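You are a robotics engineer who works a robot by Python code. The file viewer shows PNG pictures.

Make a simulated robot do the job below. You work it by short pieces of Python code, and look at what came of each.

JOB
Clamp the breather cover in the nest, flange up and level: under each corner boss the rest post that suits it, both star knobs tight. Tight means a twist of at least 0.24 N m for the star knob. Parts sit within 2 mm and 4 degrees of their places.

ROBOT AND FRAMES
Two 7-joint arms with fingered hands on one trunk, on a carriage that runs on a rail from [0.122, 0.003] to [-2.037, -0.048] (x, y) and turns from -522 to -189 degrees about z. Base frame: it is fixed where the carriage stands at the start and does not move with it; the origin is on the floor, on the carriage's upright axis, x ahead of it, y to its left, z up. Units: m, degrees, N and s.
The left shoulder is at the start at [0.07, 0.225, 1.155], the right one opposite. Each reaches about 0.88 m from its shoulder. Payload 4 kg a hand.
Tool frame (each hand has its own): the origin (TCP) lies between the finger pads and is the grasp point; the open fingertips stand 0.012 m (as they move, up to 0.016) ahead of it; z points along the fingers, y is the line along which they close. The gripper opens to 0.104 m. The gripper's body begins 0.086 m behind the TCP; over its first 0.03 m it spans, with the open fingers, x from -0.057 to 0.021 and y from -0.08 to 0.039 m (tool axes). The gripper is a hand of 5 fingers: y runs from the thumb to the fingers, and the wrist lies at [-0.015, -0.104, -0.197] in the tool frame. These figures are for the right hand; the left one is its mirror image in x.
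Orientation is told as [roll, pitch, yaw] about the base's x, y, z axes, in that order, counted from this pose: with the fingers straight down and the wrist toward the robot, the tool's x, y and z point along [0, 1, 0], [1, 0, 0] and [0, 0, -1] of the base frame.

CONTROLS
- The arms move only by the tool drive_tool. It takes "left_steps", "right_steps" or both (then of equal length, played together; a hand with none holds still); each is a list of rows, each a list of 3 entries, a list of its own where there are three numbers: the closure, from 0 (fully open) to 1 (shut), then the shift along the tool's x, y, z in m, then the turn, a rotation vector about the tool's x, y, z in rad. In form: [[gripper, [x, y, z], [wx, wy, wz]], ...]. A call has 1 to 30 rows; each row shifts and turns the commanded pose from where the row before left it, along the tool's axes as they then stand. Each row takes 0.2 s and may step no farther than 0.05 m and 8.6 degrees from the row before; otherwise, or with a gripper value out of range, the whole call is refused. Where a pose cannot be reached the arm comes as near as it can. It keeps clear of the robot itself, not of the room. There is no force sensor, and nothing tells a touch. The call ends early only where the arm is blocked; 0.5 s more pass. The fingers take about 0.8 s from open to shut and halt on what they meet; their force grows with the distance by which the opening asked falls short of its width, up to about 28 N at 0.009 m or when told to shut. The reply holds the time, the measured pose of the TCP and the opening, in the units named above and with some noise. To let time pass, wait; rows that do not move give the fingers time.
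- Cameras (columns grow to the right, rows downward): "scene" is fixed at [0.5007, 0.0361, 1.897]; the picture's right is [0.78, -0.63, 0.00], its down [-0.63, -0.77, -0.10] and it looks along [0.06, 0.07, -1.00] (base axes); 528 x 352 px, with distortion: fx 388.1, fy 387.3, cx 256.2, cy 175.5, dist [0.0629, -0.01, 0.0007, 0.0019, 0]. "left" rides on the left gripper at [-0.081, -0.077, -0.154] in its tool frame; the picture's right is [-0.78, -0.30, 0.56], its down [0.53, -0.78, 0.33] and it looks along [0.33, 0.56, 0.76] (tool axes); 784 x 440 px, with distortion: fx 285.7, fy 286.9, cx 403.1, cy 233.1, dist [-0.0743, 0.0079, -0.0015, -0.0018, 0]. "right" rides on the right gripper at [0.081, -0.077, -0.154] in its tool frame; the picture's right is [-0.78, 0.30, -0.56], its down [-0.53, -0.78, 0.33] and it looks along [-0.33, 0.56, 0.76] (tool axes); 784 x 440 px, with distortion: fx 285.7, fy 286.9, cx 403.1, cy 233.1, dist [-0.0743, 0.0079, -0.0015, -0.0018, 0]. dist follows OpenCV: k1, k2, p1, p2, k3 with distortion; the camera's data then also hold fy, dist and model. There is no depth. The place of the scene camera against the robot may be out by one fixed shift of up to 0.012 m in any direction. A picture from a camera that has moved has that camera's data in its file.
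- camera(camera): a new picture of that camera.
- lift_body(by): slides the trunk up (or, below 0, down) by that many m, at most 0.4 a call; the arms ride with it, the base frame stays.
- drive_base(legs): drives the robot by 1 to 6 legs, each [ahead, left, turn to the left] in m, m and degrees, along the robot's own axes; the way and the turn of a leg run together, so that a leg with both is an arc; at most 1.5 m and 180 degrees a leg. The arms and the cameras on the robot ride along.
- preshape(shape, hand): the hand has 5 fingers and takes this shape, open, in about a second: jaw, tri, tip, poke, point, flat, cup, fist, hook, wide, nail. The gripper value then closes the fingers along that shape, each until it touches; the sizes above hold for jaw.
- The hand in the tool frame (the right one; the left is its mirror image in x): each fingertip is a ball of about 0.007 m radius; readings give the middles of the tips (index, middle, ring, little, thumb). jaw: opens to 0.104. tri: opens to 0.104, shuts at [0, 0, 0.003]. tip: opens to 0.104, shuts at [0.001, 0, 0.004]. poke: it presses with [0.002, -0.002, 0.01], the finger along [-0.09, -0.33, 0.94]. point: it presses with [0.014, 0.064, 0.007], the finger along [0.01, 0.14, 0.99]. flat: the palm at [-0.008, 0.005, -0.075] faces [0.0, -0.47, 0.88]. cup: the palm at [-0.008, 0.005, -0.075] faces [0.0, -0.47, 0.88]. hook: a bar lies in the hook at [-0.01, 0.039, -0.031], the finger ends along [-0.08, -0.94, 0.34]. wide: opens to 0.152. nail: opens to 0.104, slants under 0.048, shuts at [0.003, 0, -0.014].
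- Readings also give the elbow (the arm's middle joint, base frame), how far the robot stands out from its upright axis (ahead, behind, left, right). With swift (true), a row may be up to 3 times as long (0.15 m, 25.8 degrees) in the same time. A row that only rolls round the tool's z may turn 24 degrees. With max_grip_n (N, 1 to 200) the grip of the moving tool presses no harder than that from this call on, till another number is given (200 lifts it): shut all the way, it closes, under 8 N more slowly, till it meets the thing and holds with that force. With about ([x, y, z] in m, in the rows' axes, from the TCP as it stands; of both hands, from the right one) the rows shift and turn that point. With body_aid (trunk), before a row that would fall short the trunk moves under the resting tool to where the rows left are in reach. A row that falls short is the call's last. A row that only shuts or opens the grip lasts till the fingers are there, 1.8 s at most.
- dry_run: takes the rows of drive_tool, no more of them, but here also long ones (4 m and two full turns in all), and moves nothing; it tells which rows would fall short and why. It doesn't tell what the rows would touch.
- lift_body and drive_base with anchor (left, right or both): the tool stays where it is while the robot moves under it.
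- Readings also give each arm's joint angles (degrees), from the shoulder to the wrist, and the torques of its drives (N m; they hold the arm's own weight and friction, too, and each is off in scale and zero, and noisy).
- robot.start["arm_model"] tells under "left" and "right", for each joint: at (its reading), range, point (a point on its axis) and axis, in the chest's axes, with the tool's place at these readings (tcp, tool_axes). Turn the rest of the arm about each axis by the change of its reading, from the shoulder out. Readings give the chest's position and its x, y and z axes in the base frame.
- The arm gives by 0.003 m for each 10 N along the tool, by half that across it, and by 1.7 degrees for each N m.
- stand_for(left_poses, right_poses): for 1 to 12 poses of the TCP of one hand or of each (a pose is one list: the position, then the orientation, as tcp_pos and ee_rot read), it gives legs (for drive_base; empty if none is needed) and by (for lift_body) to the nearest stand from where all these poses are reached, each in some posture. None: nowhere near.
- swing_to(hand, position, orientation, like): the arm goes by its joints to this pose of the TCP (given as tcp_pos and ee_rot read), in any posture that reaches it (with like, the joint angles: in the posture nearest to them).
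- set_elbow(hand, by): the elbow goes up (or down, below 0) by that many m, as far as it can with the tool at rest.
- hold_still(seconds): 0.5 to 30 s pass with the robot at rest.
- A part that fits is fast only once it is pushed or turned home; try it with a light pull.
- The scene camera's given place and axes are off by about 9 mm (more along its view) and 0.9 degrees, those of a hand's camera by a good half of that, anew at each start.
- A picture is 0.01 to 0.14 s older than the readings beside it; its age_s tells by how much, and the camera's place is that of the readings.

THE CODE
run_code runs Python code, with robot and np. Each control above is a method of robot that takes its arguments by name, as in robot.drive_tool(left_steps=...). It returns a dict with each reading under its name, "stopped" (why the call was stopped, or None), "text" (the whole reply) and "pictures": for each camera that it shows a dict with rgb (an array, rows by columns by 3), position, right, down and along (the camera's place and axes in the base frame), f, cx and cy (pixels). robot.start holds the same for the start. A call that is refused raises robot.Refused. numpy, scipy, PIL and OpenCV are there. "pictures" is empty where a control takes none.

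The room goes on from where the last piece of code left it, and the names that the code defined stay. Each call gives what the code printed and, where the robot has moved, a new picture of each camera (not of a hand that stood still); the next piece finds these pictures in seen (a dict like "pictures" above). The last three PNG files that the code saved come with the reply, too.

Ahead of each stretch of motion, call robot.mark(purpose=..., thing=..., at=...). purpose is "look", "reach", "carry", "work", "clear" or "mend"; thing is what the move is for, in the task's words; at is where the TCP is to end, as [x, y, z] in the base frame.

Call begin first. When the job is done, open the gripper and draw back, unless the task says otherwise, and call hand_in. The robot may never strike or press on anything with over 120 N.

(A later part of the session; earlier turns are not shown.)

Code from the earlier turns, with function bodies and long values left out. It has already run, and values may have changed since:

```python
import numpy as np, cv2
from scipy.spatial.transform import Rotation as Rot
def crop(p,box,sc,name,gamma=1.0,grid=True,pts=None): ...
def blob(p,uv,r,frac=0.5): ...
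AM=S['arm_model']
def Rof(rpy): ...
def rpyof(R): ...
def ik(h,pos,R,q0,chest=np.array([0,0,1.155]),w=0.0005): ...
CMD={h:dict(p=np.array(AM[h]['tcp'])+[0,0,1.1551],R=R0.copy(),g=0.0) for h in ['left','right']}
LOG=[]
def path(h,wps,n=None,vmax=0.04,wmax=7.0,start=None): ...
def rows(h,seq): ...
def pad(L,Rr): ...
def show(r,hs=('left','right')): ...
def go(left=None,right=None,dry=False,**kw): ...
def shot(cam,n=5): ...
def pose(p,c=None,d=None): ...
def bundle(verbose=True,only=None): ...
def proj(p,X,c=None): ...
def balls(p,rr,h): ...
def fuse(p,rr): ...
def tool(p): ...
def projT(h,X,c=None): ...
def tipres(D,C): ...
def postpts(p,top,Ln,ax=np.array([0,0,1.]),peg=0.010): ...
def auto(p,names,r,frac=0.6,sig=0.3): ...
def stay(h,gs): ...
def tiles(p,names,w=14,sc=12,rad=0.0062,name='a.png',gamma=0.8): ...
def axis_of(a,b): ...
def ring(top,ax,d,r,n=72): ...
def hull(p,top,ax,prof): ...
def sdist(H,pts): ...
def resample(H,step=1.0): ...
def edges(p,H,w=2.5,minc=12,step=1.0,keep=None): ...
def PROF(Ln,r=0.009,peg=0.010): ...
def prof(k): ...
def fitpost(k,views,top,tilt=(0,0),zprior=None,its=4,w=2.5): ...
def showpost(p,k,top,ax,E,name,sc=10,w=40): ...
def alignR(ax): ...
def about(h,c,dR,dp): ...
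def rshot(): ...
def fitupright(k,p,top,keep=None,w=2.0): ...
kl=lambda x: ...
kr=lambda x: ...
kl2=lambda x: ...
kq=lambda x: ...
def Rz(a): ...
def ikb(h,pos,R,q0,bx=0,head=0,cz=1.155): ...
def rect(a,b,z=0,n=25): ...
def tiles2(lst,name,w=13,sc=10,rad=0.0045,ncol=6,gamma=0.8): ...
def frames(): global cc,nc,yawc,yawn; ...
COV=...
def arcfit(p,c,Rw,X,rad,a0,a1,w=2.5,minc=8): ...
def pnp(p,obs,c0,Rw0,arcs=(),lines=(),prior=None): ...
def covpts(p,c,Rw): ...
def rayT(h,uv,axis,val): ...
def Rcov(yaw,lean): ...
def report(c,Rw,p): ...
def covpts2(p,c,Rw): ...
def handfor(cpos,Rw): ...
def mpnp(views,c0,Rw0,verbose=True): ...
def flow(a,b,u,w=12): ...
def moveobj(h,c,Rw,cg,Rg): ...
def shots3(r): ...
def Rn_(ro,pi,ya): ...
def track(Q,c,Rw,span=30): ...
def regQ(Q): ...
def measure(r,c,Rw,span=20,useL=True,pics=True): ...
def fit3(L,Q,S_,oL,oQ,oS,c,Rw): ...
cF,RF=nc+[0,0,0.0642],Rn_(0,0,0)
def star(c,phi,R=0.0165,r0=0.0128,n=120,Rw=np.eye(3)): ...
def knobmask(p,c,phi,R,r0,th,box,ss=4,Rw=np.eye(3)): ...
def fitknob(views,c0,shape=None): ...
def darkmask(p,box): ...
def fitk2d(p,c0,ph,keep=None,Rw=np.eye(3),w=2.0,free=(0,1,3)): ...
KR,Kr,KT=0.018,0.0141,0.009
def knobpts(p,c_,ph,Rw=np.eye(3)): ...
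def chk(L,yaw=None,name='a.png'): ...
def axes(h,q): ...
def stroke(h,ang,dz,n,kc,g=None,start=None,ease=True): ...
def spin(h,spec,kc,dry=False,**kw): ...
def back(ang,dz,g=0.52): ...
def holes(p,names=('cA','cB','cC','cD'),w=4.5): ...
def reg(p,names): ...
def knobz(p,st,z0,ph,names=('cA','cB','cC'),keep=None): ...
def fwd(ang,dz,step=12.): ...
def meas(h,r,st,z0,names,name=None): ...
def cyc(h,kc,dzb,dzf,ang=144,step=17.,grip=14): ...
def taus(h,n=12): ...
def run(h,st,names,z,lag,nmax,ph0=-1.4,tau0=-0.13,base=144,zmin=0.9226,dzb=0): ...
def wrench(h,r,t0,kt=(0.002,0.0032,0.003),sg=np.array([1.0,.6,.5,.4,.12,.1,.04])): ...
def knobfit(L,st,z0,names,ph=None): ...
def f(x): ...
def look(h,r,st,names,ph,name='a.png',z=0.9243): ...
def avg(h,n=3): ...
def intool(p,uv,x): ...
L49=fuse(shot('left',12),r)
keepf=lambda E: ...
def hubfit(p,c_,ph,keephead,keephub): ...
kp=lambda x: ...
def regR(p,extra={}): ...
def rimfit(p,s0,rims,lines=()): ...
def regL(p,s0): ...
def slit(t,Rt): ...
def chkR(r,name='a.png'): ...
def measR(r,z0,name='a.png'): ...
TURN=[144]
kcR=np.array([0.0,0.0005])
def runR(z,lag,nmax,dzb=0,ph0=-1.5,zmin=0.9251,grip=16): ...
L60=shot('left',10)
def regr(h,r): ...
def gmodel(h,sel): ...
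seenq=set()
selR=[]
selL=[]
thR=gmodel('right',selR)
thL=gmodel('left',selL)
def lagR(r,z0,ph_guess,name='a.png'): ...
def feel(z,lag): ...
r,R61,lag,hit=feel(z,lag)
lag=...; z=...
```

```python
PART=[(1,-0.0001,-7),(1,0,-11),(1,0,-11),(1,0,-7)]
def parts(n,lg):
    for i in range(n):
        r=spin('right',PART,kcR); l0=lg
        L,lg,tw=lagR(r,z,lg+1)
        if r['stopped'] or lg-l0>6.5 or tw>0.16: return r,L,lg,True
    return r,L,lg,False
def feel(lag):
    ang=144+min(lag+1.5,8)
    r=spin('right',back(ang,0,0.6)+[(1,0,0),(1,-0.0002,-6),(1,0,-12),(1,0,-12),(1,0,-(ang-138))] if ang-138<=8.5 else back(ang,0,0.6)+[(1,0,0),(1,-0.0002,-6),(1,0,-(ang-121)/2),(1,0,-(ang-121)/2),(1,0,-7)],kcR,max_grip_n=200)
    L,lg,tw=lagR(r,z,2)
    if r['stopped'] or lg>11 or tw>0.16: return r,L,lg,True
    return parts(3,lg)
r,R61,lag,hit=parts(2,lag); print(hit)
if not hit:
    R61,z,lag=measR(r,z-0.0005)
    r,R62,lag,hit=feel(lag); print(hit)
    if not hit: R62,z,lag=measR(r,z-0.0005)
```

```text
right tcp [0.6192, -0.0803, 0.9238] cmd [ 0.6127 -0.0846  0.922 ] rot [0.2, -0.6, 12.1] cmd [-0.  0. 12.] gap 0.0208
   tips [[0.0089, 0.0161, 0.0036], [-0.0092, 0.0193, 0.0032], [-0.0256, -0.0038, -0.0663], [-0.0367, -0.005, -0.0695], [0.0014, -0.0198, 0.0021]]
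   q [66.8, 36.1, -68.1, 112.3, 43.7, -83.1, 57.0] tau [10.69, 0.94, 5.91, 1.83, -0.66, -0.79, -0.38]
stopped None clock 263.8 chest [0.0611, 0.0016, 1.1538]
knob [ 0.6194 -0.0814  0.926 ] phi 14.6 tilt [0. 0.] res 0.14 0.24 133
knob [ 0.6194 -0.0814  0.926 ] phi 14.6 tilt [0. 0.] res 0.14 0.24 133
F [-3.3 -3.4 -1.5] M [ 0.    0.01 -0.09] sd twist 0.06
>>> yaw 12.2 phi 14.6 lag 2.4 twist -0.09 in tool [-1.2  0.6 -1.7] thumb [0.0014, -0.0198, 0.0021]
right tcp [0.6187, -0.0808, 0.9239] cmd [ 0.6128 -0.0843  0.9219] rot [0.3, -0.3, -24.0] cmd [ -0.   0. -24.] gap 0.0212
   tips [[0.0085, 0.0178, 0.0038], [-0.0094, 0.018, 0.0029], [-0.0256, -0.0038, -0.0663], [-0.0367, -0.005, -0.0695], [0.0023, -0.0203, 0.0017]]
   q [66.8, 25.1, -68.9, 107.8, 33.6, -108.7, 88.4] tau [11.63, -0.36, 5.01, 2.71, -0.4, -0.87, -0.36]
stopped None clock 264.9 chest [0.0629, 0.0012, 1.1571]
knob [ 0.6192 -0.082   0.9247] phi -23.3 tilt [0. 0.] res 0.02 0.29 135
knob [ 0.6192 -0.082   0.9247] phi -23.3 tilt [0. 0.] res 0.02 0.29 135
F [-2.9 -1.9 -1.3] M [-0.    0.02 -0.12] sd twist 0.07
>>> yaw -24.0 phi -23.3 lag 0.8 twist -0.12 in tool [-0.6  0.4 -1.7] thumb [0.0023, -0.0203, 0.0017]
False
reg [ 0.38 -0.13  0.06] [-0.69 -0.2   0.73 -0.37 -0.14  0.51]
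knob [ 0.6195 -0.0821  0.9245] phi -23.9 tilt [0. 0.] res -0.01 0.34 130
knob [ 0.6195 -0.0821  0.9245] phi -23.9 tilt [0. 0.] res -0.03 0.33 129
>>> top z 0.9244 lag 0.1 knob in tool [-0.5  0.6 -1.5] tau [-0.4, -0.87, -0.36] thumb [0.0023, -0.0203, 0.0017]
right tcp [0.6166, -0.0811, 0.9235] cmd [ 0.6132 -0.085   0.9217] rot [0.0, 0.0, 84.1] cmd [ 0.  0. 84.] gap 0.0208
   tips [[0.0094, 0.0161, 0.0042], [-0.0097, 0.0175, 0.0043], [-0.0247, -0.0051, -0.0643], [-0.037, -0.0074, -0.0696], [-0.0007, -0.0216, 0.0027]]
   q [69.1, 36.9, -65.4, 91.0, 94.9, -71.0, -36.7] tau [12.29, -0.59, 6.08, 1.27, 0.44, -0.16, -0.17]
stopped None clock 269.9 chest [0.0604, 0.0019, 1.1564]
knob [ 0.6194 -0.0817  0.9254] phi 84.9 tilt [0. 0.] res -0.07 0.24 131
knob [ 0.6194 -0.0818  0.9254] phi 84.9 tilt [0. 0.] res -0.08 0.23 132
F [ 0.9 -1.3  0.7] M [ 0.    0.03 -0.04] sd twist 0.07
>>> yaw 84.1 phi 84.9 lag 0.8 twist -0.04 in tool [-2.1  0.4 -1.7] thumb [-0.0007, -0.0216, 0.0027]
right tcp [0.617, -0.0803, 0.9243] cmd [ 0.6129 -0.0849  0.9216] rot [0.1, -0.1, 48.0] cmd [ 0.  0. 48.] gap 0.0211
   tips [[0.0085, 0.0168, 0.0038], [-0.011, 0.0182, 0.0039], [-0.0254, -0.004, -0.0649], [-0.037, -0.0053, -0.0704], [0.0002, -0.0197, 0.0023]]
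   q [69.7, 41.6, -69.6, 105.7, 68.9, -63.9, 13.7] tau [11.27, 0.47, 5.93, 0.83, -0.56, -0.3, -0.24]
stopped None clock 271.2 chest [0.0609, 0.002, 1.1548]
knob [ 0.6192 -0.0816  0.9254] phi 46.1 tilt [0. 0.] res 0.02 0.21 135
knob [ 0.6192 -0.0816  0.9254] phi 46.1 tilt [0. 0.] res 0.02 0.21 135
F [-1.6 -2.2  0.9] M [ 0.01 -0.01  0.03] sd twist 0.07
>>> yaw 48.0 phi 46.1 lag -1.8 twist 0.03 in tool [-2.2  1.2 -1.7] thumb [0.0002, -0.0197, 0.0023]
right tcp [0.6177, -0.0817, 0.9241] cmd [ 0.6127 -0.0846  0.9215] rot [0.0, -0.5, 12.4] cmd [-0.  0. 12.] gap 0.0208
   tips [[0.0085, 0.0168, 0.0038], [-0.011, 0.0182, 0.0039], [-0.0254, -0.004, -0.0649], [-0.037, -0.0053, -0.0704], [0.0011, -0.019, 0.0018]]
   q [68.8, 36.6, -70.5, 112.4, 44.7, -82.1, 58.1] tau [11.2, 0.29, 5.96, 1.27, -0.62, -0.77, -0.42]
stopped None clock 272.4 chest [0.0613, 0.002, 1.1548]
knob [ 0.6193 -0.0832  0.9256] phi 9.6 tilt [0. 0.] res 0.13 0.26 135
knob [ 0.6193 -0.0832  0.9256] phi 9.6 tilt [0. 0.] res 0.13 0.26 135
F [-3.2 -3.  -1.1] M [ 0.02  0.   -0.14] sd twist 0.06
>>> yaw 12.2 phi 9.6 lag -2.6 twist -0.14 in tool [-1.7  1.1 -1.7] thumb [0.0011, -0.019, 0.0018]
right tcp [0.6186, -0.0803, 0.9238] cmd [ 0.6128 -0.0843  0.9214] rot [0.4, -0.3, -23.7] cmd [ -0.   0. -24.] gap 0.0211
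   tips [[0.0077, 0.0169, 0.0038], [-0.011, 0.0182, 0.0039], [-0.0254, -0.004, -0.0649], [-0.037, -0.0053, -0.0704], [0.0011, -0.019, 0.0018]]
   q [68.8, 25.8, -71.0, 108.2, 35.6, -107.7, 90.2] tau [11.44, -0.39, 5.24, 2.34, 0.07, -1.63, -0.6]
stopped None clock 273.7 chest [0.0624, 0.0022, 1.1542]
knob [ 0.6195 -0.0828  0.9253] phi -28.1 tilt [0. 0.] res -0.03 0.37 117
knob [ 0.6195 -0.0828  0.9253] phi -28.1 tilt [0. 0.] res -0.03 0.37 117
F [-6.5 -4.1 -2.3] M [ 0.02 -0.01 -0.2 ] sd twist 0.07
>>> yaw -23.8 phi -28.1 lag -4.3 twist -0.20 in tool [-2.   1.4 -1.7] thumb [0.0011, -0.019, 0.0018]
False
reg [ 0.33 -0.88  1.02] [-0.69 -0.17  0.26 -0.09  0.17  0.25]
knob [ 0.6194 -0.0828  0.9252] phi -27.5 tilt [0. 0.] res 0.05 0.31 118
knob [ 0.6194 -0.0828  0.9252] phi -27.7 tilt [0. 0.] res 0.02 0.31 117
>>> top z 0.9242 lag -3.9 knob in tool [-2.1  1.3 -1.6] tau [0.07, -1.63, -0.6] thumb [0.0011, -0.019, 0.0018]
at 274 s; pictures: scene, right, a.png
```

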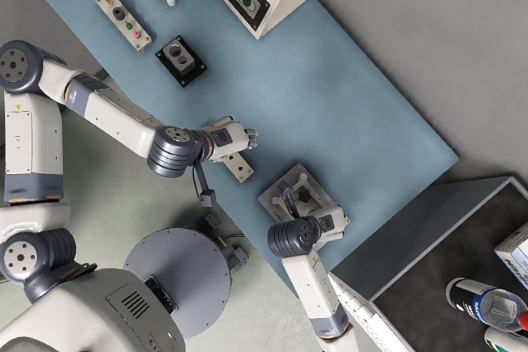

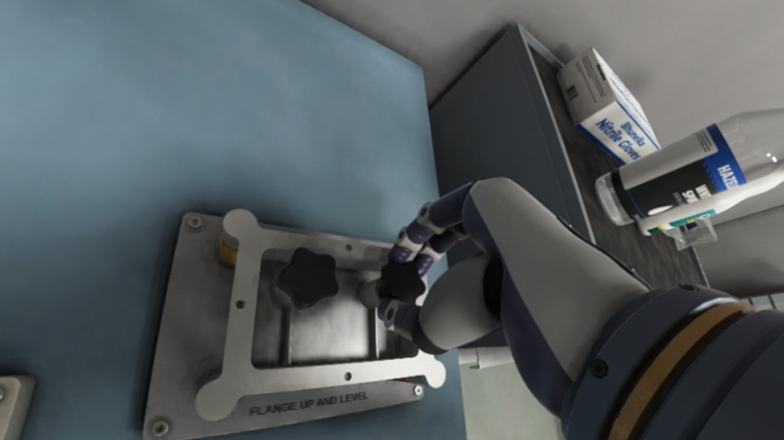

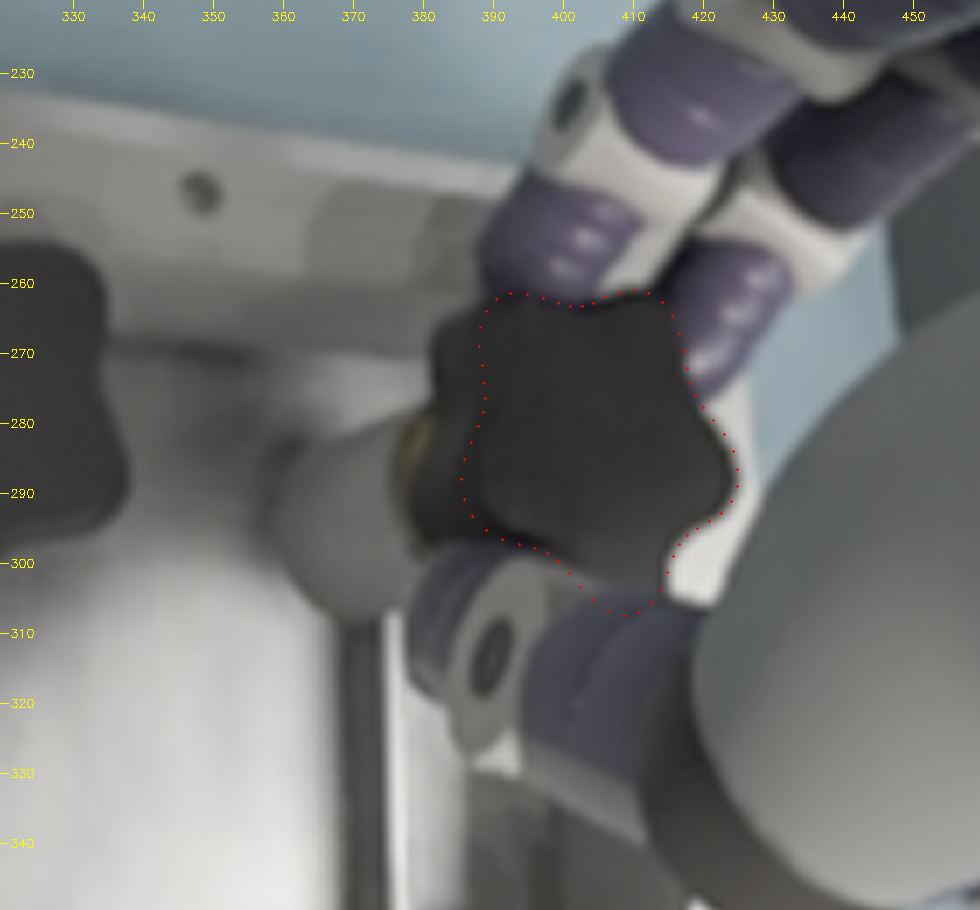

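```python
_lagR=lagR
def lagR(r,z0,ph_guess,name='a.png'):
    L,lg,tw=_lagR(r,z0,ph_guess,name); w=wrench('right',r,regr('right',r)@thR,kt=(0,0.001,0.003))
    print('    corrected twist %.2f'%(tw-0.03*w[0])); return L,lg,tw-0.03*w[0]
r,R63,lag,hit=feel(lag); print(hit)
if not hit: R63,z,lag=measR(r,z-0.0005)
```

```text
right tcp [0.6154, -0.0827, 0.9239] cmd [ 0.6132 -0.085   0.9212] rot [-0.2, -0.3, 84.0] cmd [ 0.  0. 84.] gap 0.0218
   tips [[0.0087, 0.0157, 0.0039], [-0.0097, 0.0199, 0.0045], [-0.0252, -0.0068, -0.0624], [-0.0361, -0.0068, -0.068], [-0.0015, -0.0199, 0.0026]]
   q [70.4, 37.6, -67.4, 91.2, 96.0, -69.6, -36.6] tau [12.71, -0.34, 6.52, 1.05, 0.26, 0.23, -0.2]
stopped None clock 278.4 chest [0.0592, 0.0012, 1.1533]
knob [ 0.6187 -0.0817  0.925 ] phi 89.2 tilt [0. 0.] res -0.06 0.27 131
knob [ 0.6187 -0.0817  0.925 ] phi 89.2 tilt [0. 0.] res -0.02 0.28 132
F [-0.7 -0.6  0.3] M [-0.    0.02 -0.02] sd twist 0.07
>>> yaw 83.9 phi 89.2 lag 5.4 twist -0.02 in tool [-2.7  1.3 -1.7] thumb [-0.0015, -0.0199, 0.0026]
F [-0.7 -0.6  0.3] M [-0.    0.02 -0.02] sd twist 0.07
    corrected twist 0.00
right tcp [0.6162, -0.0807, 0.9235] cmd [ 0.6129 -0.0849  0.9211] rot [0.1, -0.2, 48.0] cmd [ 0.  0. 48.] gap 0.0214
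   tips [[0.0082, 0.0174, 0.0037], [-0.0104, 0.0195, 0.0041], [-0.025, -0.0049, -0.0655], [-0.0367, -0.0063, -0.0698], [0.0009, -0.02, 0.003]]
   q [70.5, 42.0, -71.3, 105.7, 69.2, -62.6, 13.9] tau [11.41, 0.71, 6.28, 0.63, -0.63, -0.3, -0.28]
stopped None clock 279.7 chest [0.0621, 0.003, 1.1564]
knob [ 0.6193 -0.0816  0.9247] phi 52.5 tilt [0. 0.] res 0.03 0.25 137
knob [ 0.6193 -0.0816  0.9247] phi 52.5 tilt [0. 0.] res 0.03 0.25 137
F [-2.1 -2.4  0.3] M [ 0.01 -0.01 -0.  ] sd twist 0.07
>>> yaw 48.0 phi 52.5 lag 4.4 twist -0.00 in tool [-2.5  1.6 -1.7] thumb [0.0009, -0.02, 0.003]
F [-2.1 -2.4  0.3] M [ 0.01 -0.01 -0.  ] sd twist 0.07
    corrected twist 0.06
right tcp [0.6161, -0.0814, 0.9228] cmd [ 0.6127 -0.0846  0.921 ] rot [0.3, -0.1, 11.9] cmd [-0.  0. 12.] gap 0.0203
   tips [[0.0113, 0.0171, 0.0039], [-0.0075, 0.0198, 0.0049], [-0.025, -0.0049, -0.0655], [-0.0367, -0.0063, -0.0698], [0.0003, -0.0194, 0.0033]]
   q [70.6, 37.1, -73.0, 112.2, 45.6, -80.9, 59.7] tau [11.64, 1.23, 5.85, 0.39, -1.06, -0.95, -0.46]
stopped None clock 281.0 chest [0.061, 0.0008, 1.1567]
knob [ 0.6192 -0.082   0.9248] phi 18.1 tilt [0. 0.] res 0.09 0.29 129
knob [ 0.6192 -0.082   0.9248] phi 18.1 tilt [0. 0.] res 0.09 0.29 129
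F [-4.6 -1.3 -0.5] M [ 0.01 -0.   -0.14] sd twist 0.06
>>> yaw 11.9 phi 18.1 lag 6.2 twist -0.14 in tool [-1.5  2.  -1.7] thumb [0.0003, -0.0194, 0.0033]
F [-4.6 -1.3 -0.5] M [ 0.01 -0.   -0.14] sd twist 0.06
    corrected twist -0.00
right tcp [0.6185, -0.0803, 0.9225] cmd [ 0.6128 -0.0843  0.9209] rot [0.3, -0.4, -23.9] cmd [ -0.   0. -24.] gap 0.0206
   tips [[0.0113, 0.0171, 0.0039], [-0.0075, 0.0198, 0.0049], [-0.025, -0.0049, -0.0655], [-0.0367, -0.0063, -0.0698], [0.0003, -0.0194, 0.0033]]
   q [70.7, 26.2, -73.5, 108.0, 37.2, -106.7, 92.0] tau [11.5, 0.3, 6.0, 1.55, -0.73, -1.13, -0.3]
stopped None clock 282.1 chest [0.0608, 0.0024, 1.1552]
knob [ 0.62   -0.0824  0.9242] phi -17.4 tilt [0. 0.] res 0.1 0.26 129
knob [ 0.62   -0.0824  0.9242] phi -17.4 tilt [0. 0.] res 0.1 0.26 129
F [-3.6 -0.3 -2. ] M [ 0.01  0.01 -0.03] sd twist 0.07
>>> yaw -24.0 phi -17.4 lag 6.6 twist -0.03 in tool [-1.4  1.8 -1.7] thumb [0.0003, -0.0194, 0.0033]
F [-3.6 -0.3 -2. ] M [ 0.01  0.01 -0.03] sd twist 0.07
    corrected twist 0.08
False
reg [ 1.21 -0.44  0.84] [-0.83 -0.25  0.61 -0.36  0.01  0.64]
knob [ 0.6203 -0.0824  0.9242] phi -17.8 tilt [0. 0.] res 0.06 0.32 130
knob [ 0.6203 -0.0824  0.9242] phi -17.7 tilt [0. 0.] res 0.04 0.31 130
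>>> top z 0.9234 lag 6.3 knob in tool [-1.3  2.1 -1.7] tau [-0.73, -1.13, -0.3] thumb [0.0003, -0.0194, 0.0033]
at 282 s; pictures: scene, a.png
```

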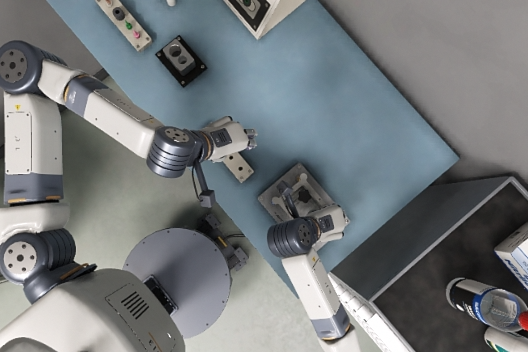

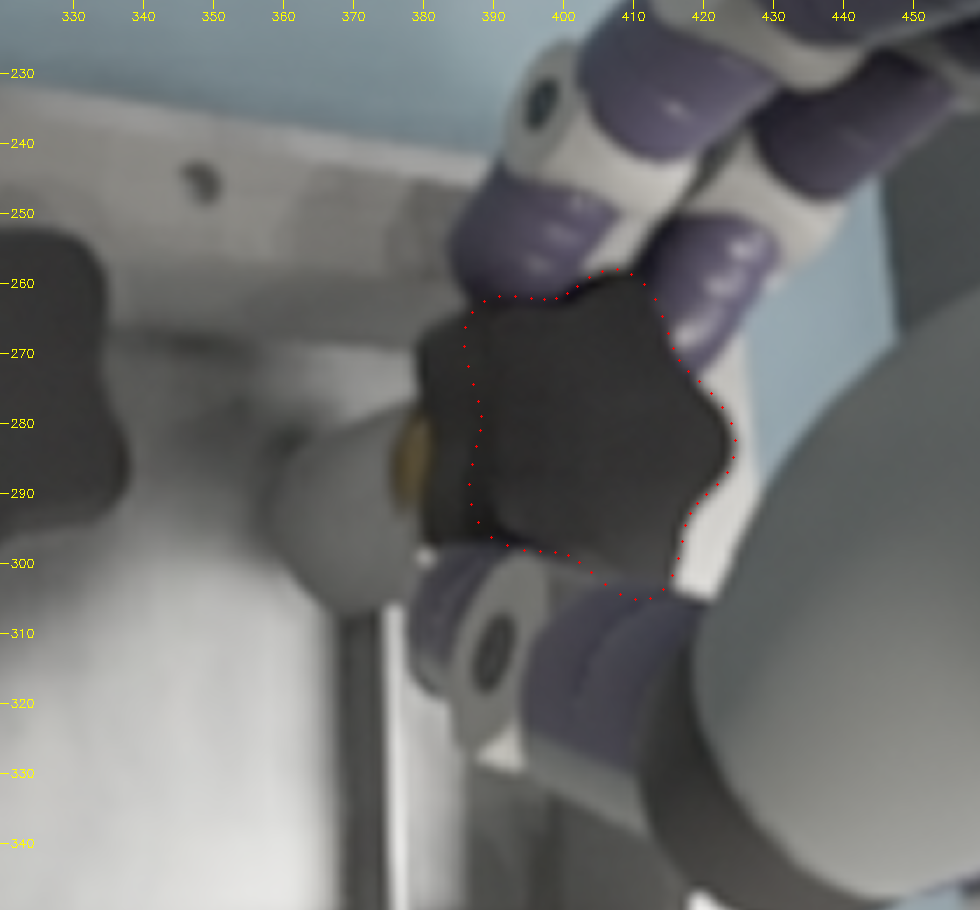

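```python
r,R64,lag,hit=feel(min(lag,4.5)); print(hit)
if not hit: R64,z,lag=measR(r,z-0.0005)
```

```text
right tcp [0.615, -0.0804, 0.9225] cmd [ 0.6132 -0.085   0.9207] rot [0.1, -0.1, 84.4] cmd [ 0.  0. 84.] gap 0.0197
   tips [[0.0076, 0.0158, 0.004], [-0.0113, 0.0177, 0.0042], [-0.025, -0.0062, -0.0655], [-0.037, -0.006, -0.0701], [-0.0052, -0.0205, 0.0017]]
   q [72.2, 37.8, -69.7, 91.2, 97.5, -68.7, -36.8] tau [13.22, 0.51, 7.12, 0.64, -0.38, 0.37, -0.03]
stopped None clock 287.3 chest [0.0603, 0.0024, 1.1521]
knob [ 0.6166 -0.0807  0.9243] phi 77.8 tilt [0. 0.] res 0.04 0.68 102
knob [ 0.6166 -0.0808  0.9243] phi 77.3 tilt [0. 0.] res -0.05 0.66 104
F [-2.3 -1.7  0.1] M [ 0.03 -0.02  0.31] sd twist 0.07
>>> yaw 84.3 phi 77.3 lag -7.0 twist 0.31 in tool [-1.7  0.3 -1.7] thumb [-0.0052, -0.0205, 0.0017]
F [-2.3 -1.7  0.1] M [ 0.03 -0.02  0.31] sd twist 0.07
    corrected twist 0.37
True
at 287 s; pictures: scene, right, a.png
```

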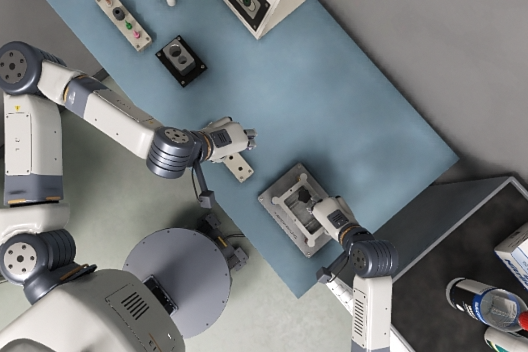

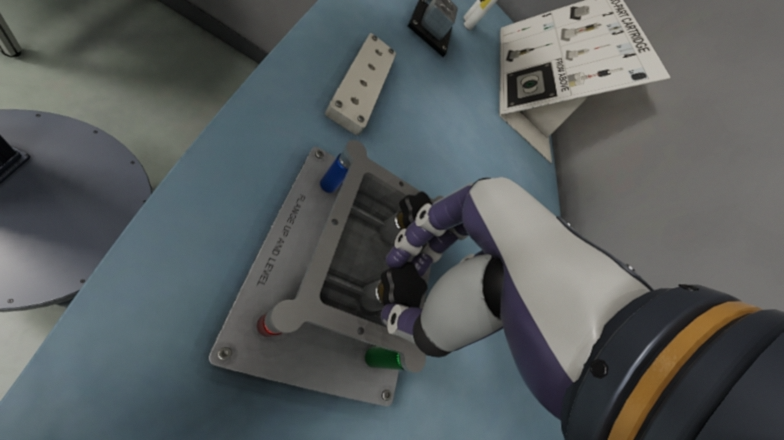

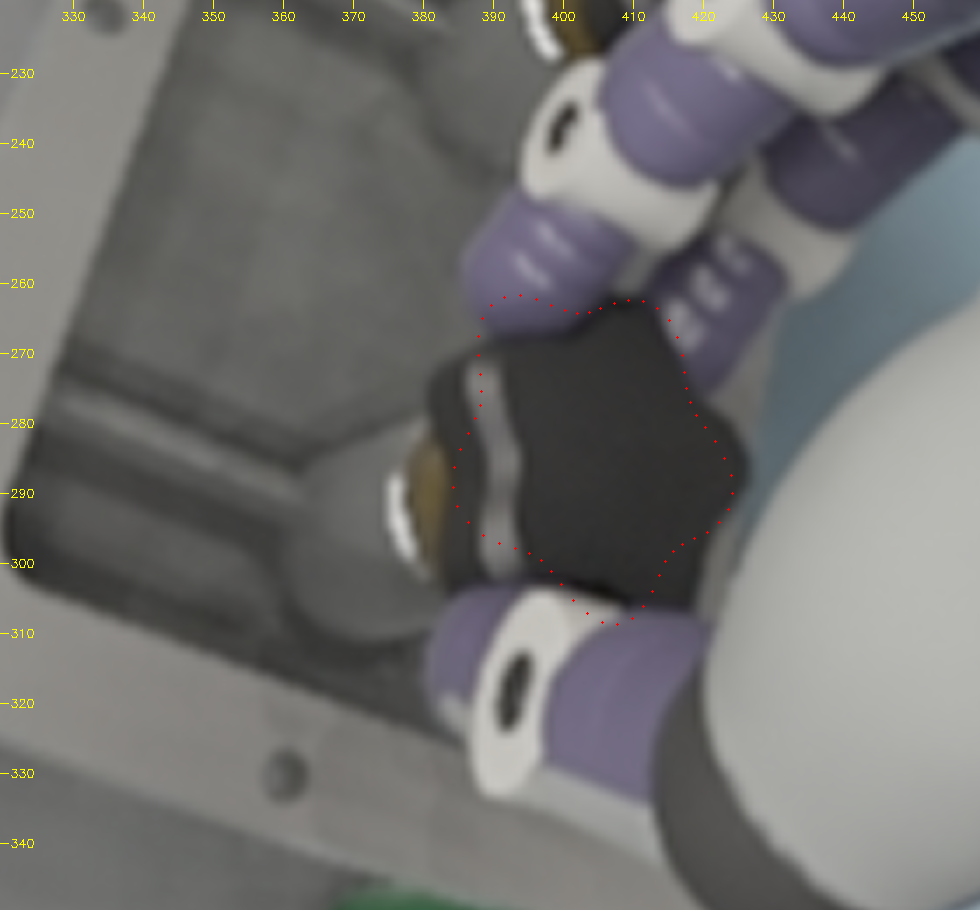

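```python
def look2(r,ph):
    L=fuse(shot('right',6),r); t,Rt=tool(L); yw=rpyof(Rt)[2]
    c0=t+Rt@np.array([-0.0035,-0.0005,-0.0017])
    for i in range(3):
        k_=fitk2d(L,c0,ph,free=(0,1,3)); c0,ph=k_[0],k_[1]
    crop(L,(320,220,460,350),7,'a.png',0.6,pts=proj(L,star(c0,ph,KR-.0009,Kr-.0009,60)))
    w=wrench('right',r,regr('right',r)@thR,kt=(-0.002,0.001,0.003))
    print('>>> yaw %.1f phi %.1f twist %.2f'%(yw,ph,w[5]),(Rt.T@(c0-t)*1000).round(1),r['right_fingertips'][4]); return L,ph,w[5]
L,ph,tw=look2(r,95)
for i in range(2):
    r=spin('right',[(1,0,-5),(1,0,-5)],kcR)
    L,ph,tw=look2(r,ph-8)
    if tw>0.5 or abs(r['right_fingertips'][4][0])>0.008: break
```

```text
knob [ 0.619  -0.0814  0.9243] phi 93.7 tilt [0. 0.] res -0.03 0.3 128
knob [ 0.619  -0.0814  0.9243] phi 93.7 tilt [0. 0.] res -0.03 0.3 128
knob [ 0.619  -0.0814  0.9243] phi 93.7 tilt [0. 0.] res -0.03 0.3 128
F [-2.3 -1.7  0.1] M [ 0.03 -0.02  0.3 ] sd twist 0.07
>>> yaw 84.3 phi 93.7 twist 0.30 [-4.2 -0.  -1.7] [-0.0052, -0.0205, 0.0017]
right tcp [0.6161, -0.0804, 0.9223] cmd [ 0.6131 -0.085   0.9207] rot [0.1, -0.6, 74.1] cmd [ 0.  0. 74.] gap 0.0187
   tips [[0.0102, 0.0145, 0.0038], [-0.007, 0.0191, 0.0036], [-0.0254, -0.0038, -0.0665], [-0.037, -0.006, -0.0701], [-0.0054, -0.0209, 0.0021]]
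   q [71.8, 40.0, -70.3, 95.7, 91.5, -64.1, -24.1] tau [12.85, 0.6, 7.13, -0.1, -0.49, 0.28, -0.02]
stopped None clock 288.2 chest [0.0605, 0.0026, 1.1521]
knob [ 0.6194 -0.0819  0.9244] phi 92.2 tilt [0. 0.] res -0.07 0.36 133
knob [ 0.6194 -0.0819  0.9244] phi 92.2 tilt [0. 0.] res -0.07 0.36 133
knob [ 0.6194 -0.0819  0.9244] phi 92.2 tilt [0. 0.] res -0.07 0.36 133
F [-2.6 -1.7  0.1] M [ 0.02 -0.    0.32] sd twist 0.07
>>> yaw 74.2 phi 92.2 twist 0.32 [-3.8  0.2 -1.7] [-0.0054, -0.0209, 0.0021]
right tcp [0.6158, -0.0816, 0.9232] cmd [ 0.613  -0.085   0.9207] rot [0.1, -0.2, 64.5] cmd [ 0.  0. 64.] gap 0.0186
   tips [[0.0102, 0.0145, 0.0038], [-0.005, 0.0187, 0.004], [-0.0254, -0.0038, -0.0665], [-0.037, -0.006, -0.0701], [-0.0033, -0.0207, 0.0025]]
   q [72.7, 41.5, -72.4, 99.7, 84.5, -61.0, -10.1] tau [12.48, 1.39, 6.47, 0.47, -0.43, -0.28, 0.06]
stopped None clock 289.1 chest [0.0608, 0.0013, 1.1532]
knob [ 0.6184 -0.0824  0.924 ] phi 82.5 tilt [0. 0.] res -0.05 0.29 127
knob [ 0.6184 -0.0824  0.924 ] phi 82.5 tilt [0. 0.] res -0.05 0.29 127
knob [ 0.6184 -0.0824  0.924 ] phi 82.5 tilt [0. 0.] res -0.05 0.29 127
F [-1.1 -3.7 -0.3] M [ 0.02 -0.02  0.39] sd twist 0.07
>>> yaw 64.5 phi 82.5 twist 0.39 [-2.5  0.2 -1.7] [-0.0033, -0.0207, 0.0025]
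at 289 s; pictures: scene, right, a.png
```

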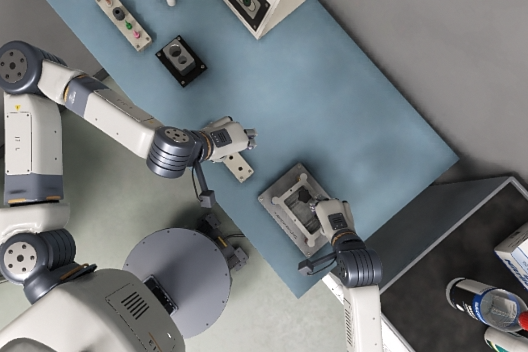

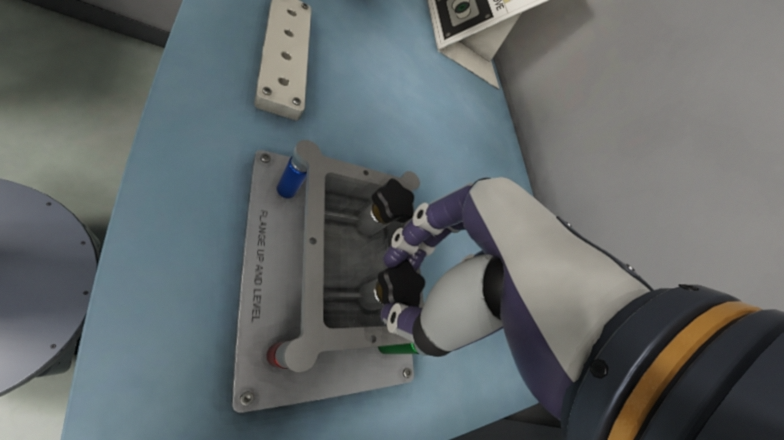

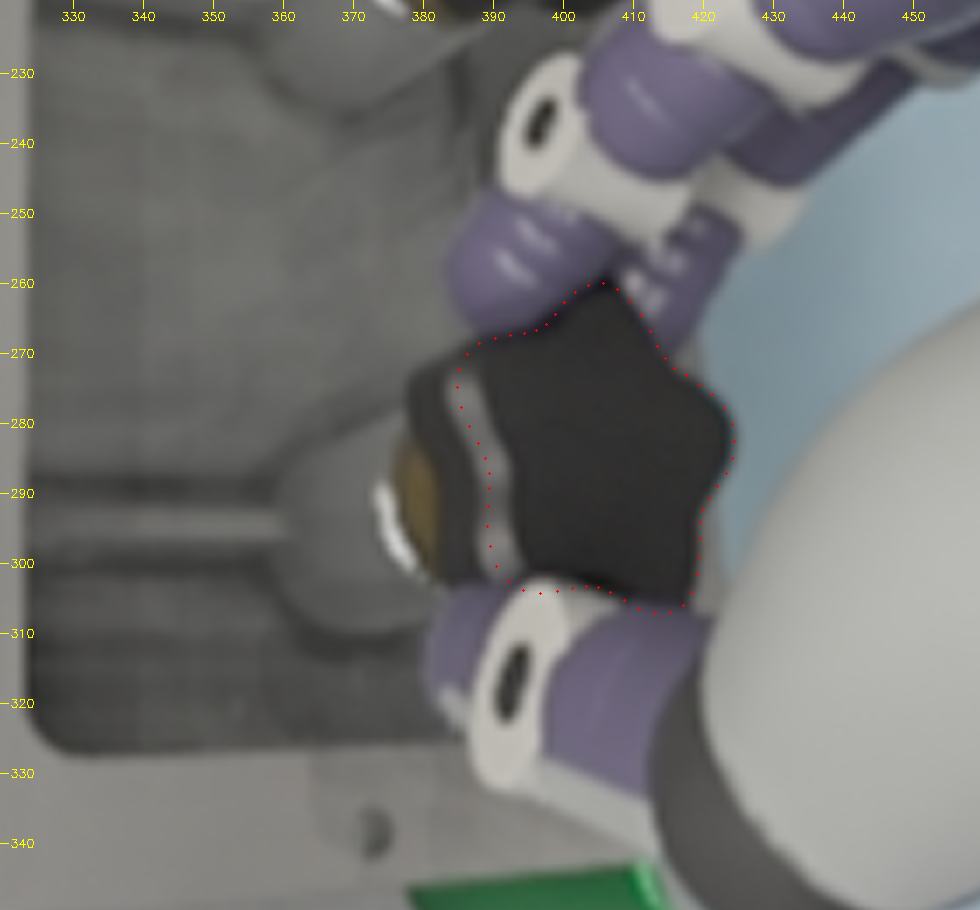

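```python
r=spin('right',[(1,0,-4),(1,0,-6),(1,0,-4)],kcR)
L,ph,tw=look2(r,ph-11)
q=avg('right',2); wrench('right',q,regr('right',q)@thR,kt=(-0.002,0.001,0.003));
```

```text
right tcp [0.6171, -0.0827, 0.9227] cmd [ 0.6129 -0.0849  0.9207] rot [0.1, -0.8, 50.3] cmd [ 0.  0. 50.] gap 0.0192
   tips [[0.0098, 0.0169, 0.0036], [-0.0111, 0.017, 0.0042], [-0.0254, -0.0038, -0.0665], [-0.037, -0.006, -0.0701], [0.0015, -0.0193, 0.0019]]
   q [72.6, 42.8, -73.3, 105.1, 72.2, -60.3, 10.8] tau [11.69, -0.58, 6.12, 2.64, 0.56, -0.19, 0.44]
stopped None clock 290.2 chest [0.0619, 0.0006, 1.1531]
knob [ 0.6201 -0.084   0.9245] phi 78.0 tilt [0. 0.] res -0.29 0.96 114
knob [ 0.6206 -0.0839  0.9245] phi 80.2 tilt [0. 0.] res -0.07 0.79 105
knob [ 0.6206 -0.0839  0.9245] phi 80.2 tilt [0. 0.] res -0.04 0.72 102
F [ 3.9 -4.2 -1.9] M [ 0.01 -0.02  0.63] sd twist 0.07
>>> yaw 50.4 phi 80.2 twist 0.63 [-3.3  1.4 -1.7] [0.0015, -0.0193, 0.0019]
[[11.26 -0.7   6.16  3.27  0.48 -0.05  0.37]
 [11.15 -1.11  6.25  2.47  0.63  0.01  0.24]]
[[0.1, -0.6, 50.3], [0.1, -0.6, 50.3]] [[0.0098, 0.0169, 0.0036], [-0.0111, 0.017, 0.0042], [-0.0254, -0.0038, -0.0665], [-0.037, -0.006, -0.0701], [0.0008, -0.0195, 0.0017]]
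F [ 4.  -3.3 -1.6] M [-0.   -0.02  0.45] sd twist 0.07
at 291 s; pictures: scene, right, a.png
```

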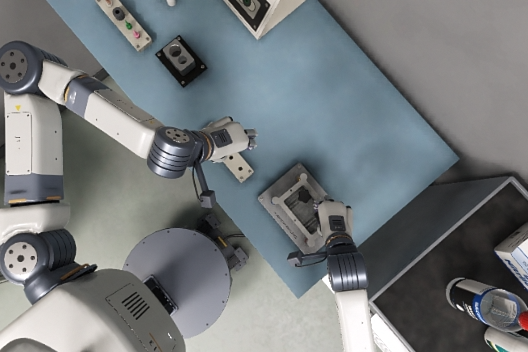

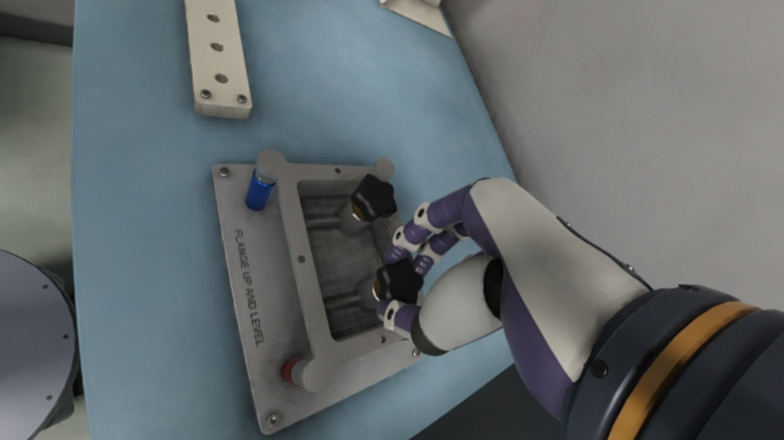

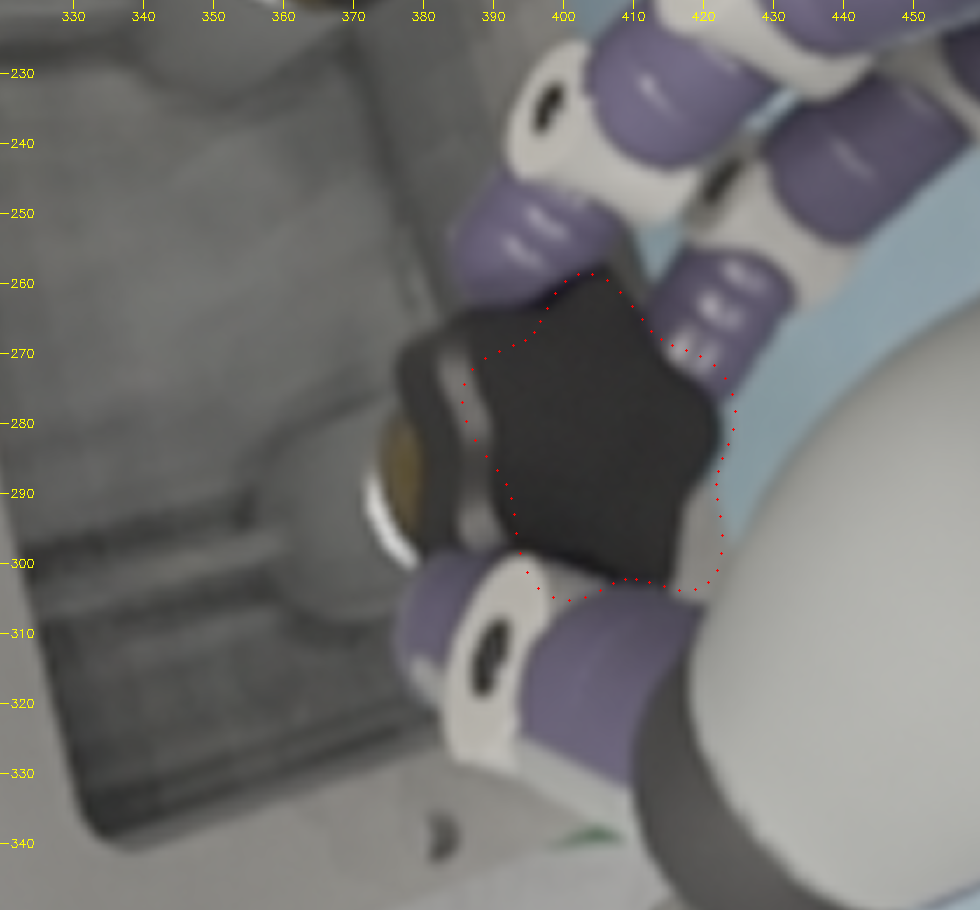

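```python
t,Rt=tool(L); c0=t+Rt@np.array([-0.0005,0.0015,-0.0017]); p_=64
for i in range(3):
    k_=fitk2d(L,c0,p_,free=(0,1,3)); c0,p_=k_[0],k_[1]
crop(L,(320,220,460,350),7,'a.png',0.6,pts=proj(L,star(c0,p_,KR-.0009,Kr-.0009,60)));
pr=CMD['right']['p']
sr=path('right',[(pr+[0,0,0.045],None,0.58),((0.57,-0.15,1.02),Rof([0,0,30]),0.45),((0.51,-0.235,1.06),Rof([0,0,12]),0.4)],start=dict(CMD['right'],g=0.58))
go(right=stay('right',[0.58])+sr,dry=True);
```

```text
knob [ 0.6182 -0.0823  0.9245] phi 63.2 tilt [0. 0.] res 0.05 0.33 126
knob [ 0.6182 -0.0823  0.9245] phi 63.2 tilt [0. 0.] res 0.05 0.33 126
knob [ 0.6182 -0.0823  0.9245] phi 63.2 tilt [0. 0.] res 0.05 0.33 126
every row is in reach
right fingertips at the last pose, as now bent (base frame): [[0.528, -0.22, 1.058], [0.532, -0.24, 1.058], [0.514, -0.258, 1.128], [0.515, -0.27, 1.132], [0.493, -0.237, 1.06]]
at 291 s; pictures: scene, a.png
```

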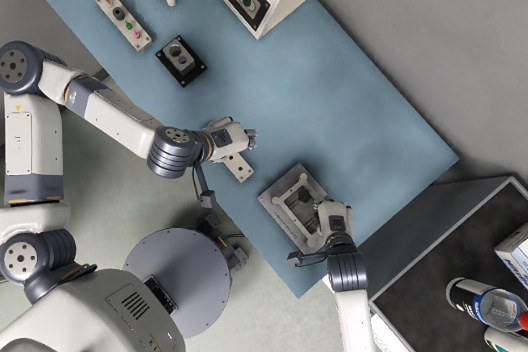

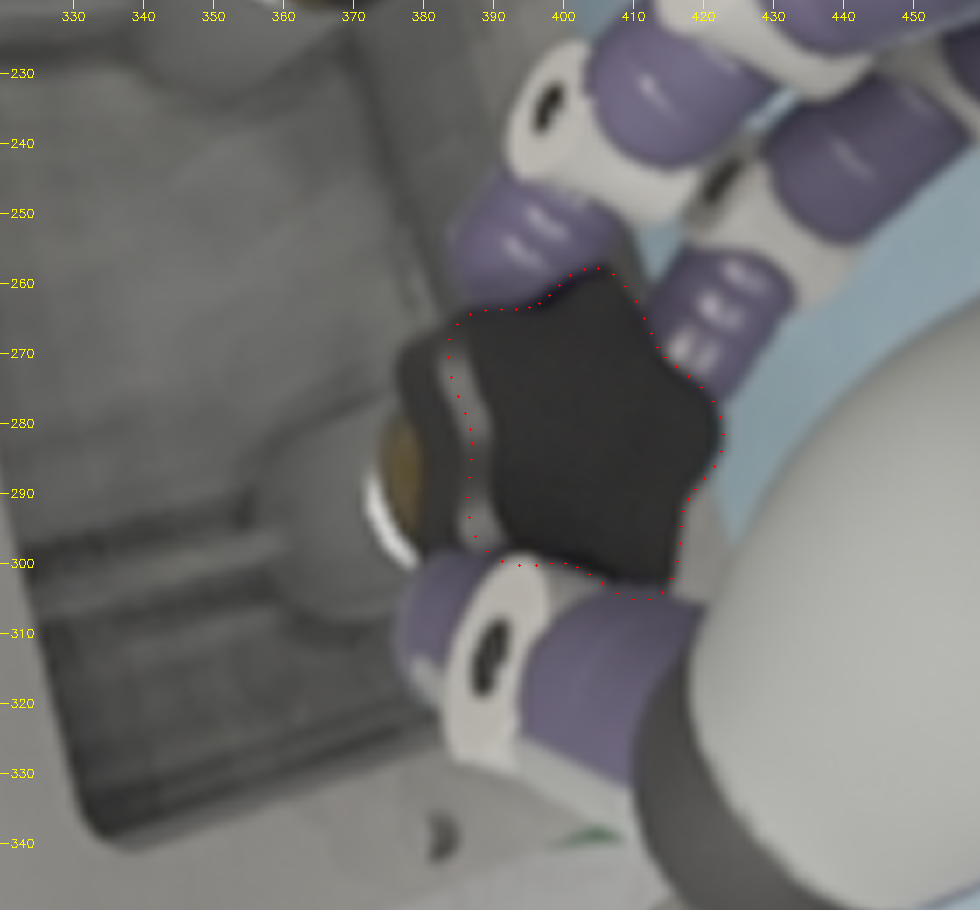

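```python
robot.mark(purpose='clear',thing='second star knob',at=[0.51,-0.235,1.06])
r=go(right=stay('right',[0.58])+sr)
RE=fuse(shot('right',10),r); LE=fuse(shot('left',10),r); SE=shot('scene',8)
res={}
for p in (RE,LE):
    s0=np.zeros(3) if p is RE else np.array([0.002,-0.0005,0.001])
    ob={n:blob(p,proj(p,cF+s0+RF@np.array(COV[n]))[0],5) for n in ('cA','cB','cC','cD')}
    res[p['cam']]=ob; print(p['cam'],{n:(u-proj(p,cF+RF@np.array(COV[n]))[0]).round(1).tolist() for n,u in ob.items()})
u=proj(RE,cF)[0].astype(int); crop(RE,(u[0]-130,u[1]-100,u[0]+130,u[1]+120),3.8,'a.png',0.7);
u=proj(LE,cF)[0].astype(int); crop(LE,(u[0]-130,max(u[1]-100,0),u[0]+150,u[1]+150),3.6,'b.png',0.7);
crop(SE,(245,150,360,270),8,'c.png',0.8);
```

```text
right tcp [0.5149, -0.2344, 1.0622] cmd [ 0.51  -0.235  1.06 ] rot [-0.2, 0.1, 12.0] cmd [ 0.  0. 12.] gap 0.0616
   tips [[0.0089, 0.0378, 0.0035], [-0.0087, 0.0379, 0.0034], [-0.0247, -0.0067, -0.0561], [-0.0365, -0.0084, -0.0622], [-0.0003, -0.0386, 0.0032]]
   q [85.3, 69.1, -62.0, 131.8, 76.1, -85.0, 49.3] tau [7.27, -1.76, 4.88, -2.45, -0.64, 0.07, -0.16]
stopped None clock 294.5 chest [0.0619, 0.0021, 1.1541]
right {'cA': [0.9, -0.0], 'cB': [0.5, -0.1], 'cC': [0.6, -0.4], 'cD': [1.1, -0.4]}
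left {'cA': [0.1, -1.1], 'cB': [0.3, -0.7], 'cC': [-0.4, -0.9], 'cD': [-0.3, -1.4]}
at 294 s; pictures: scene, right, a.png, b.png, c.png
```

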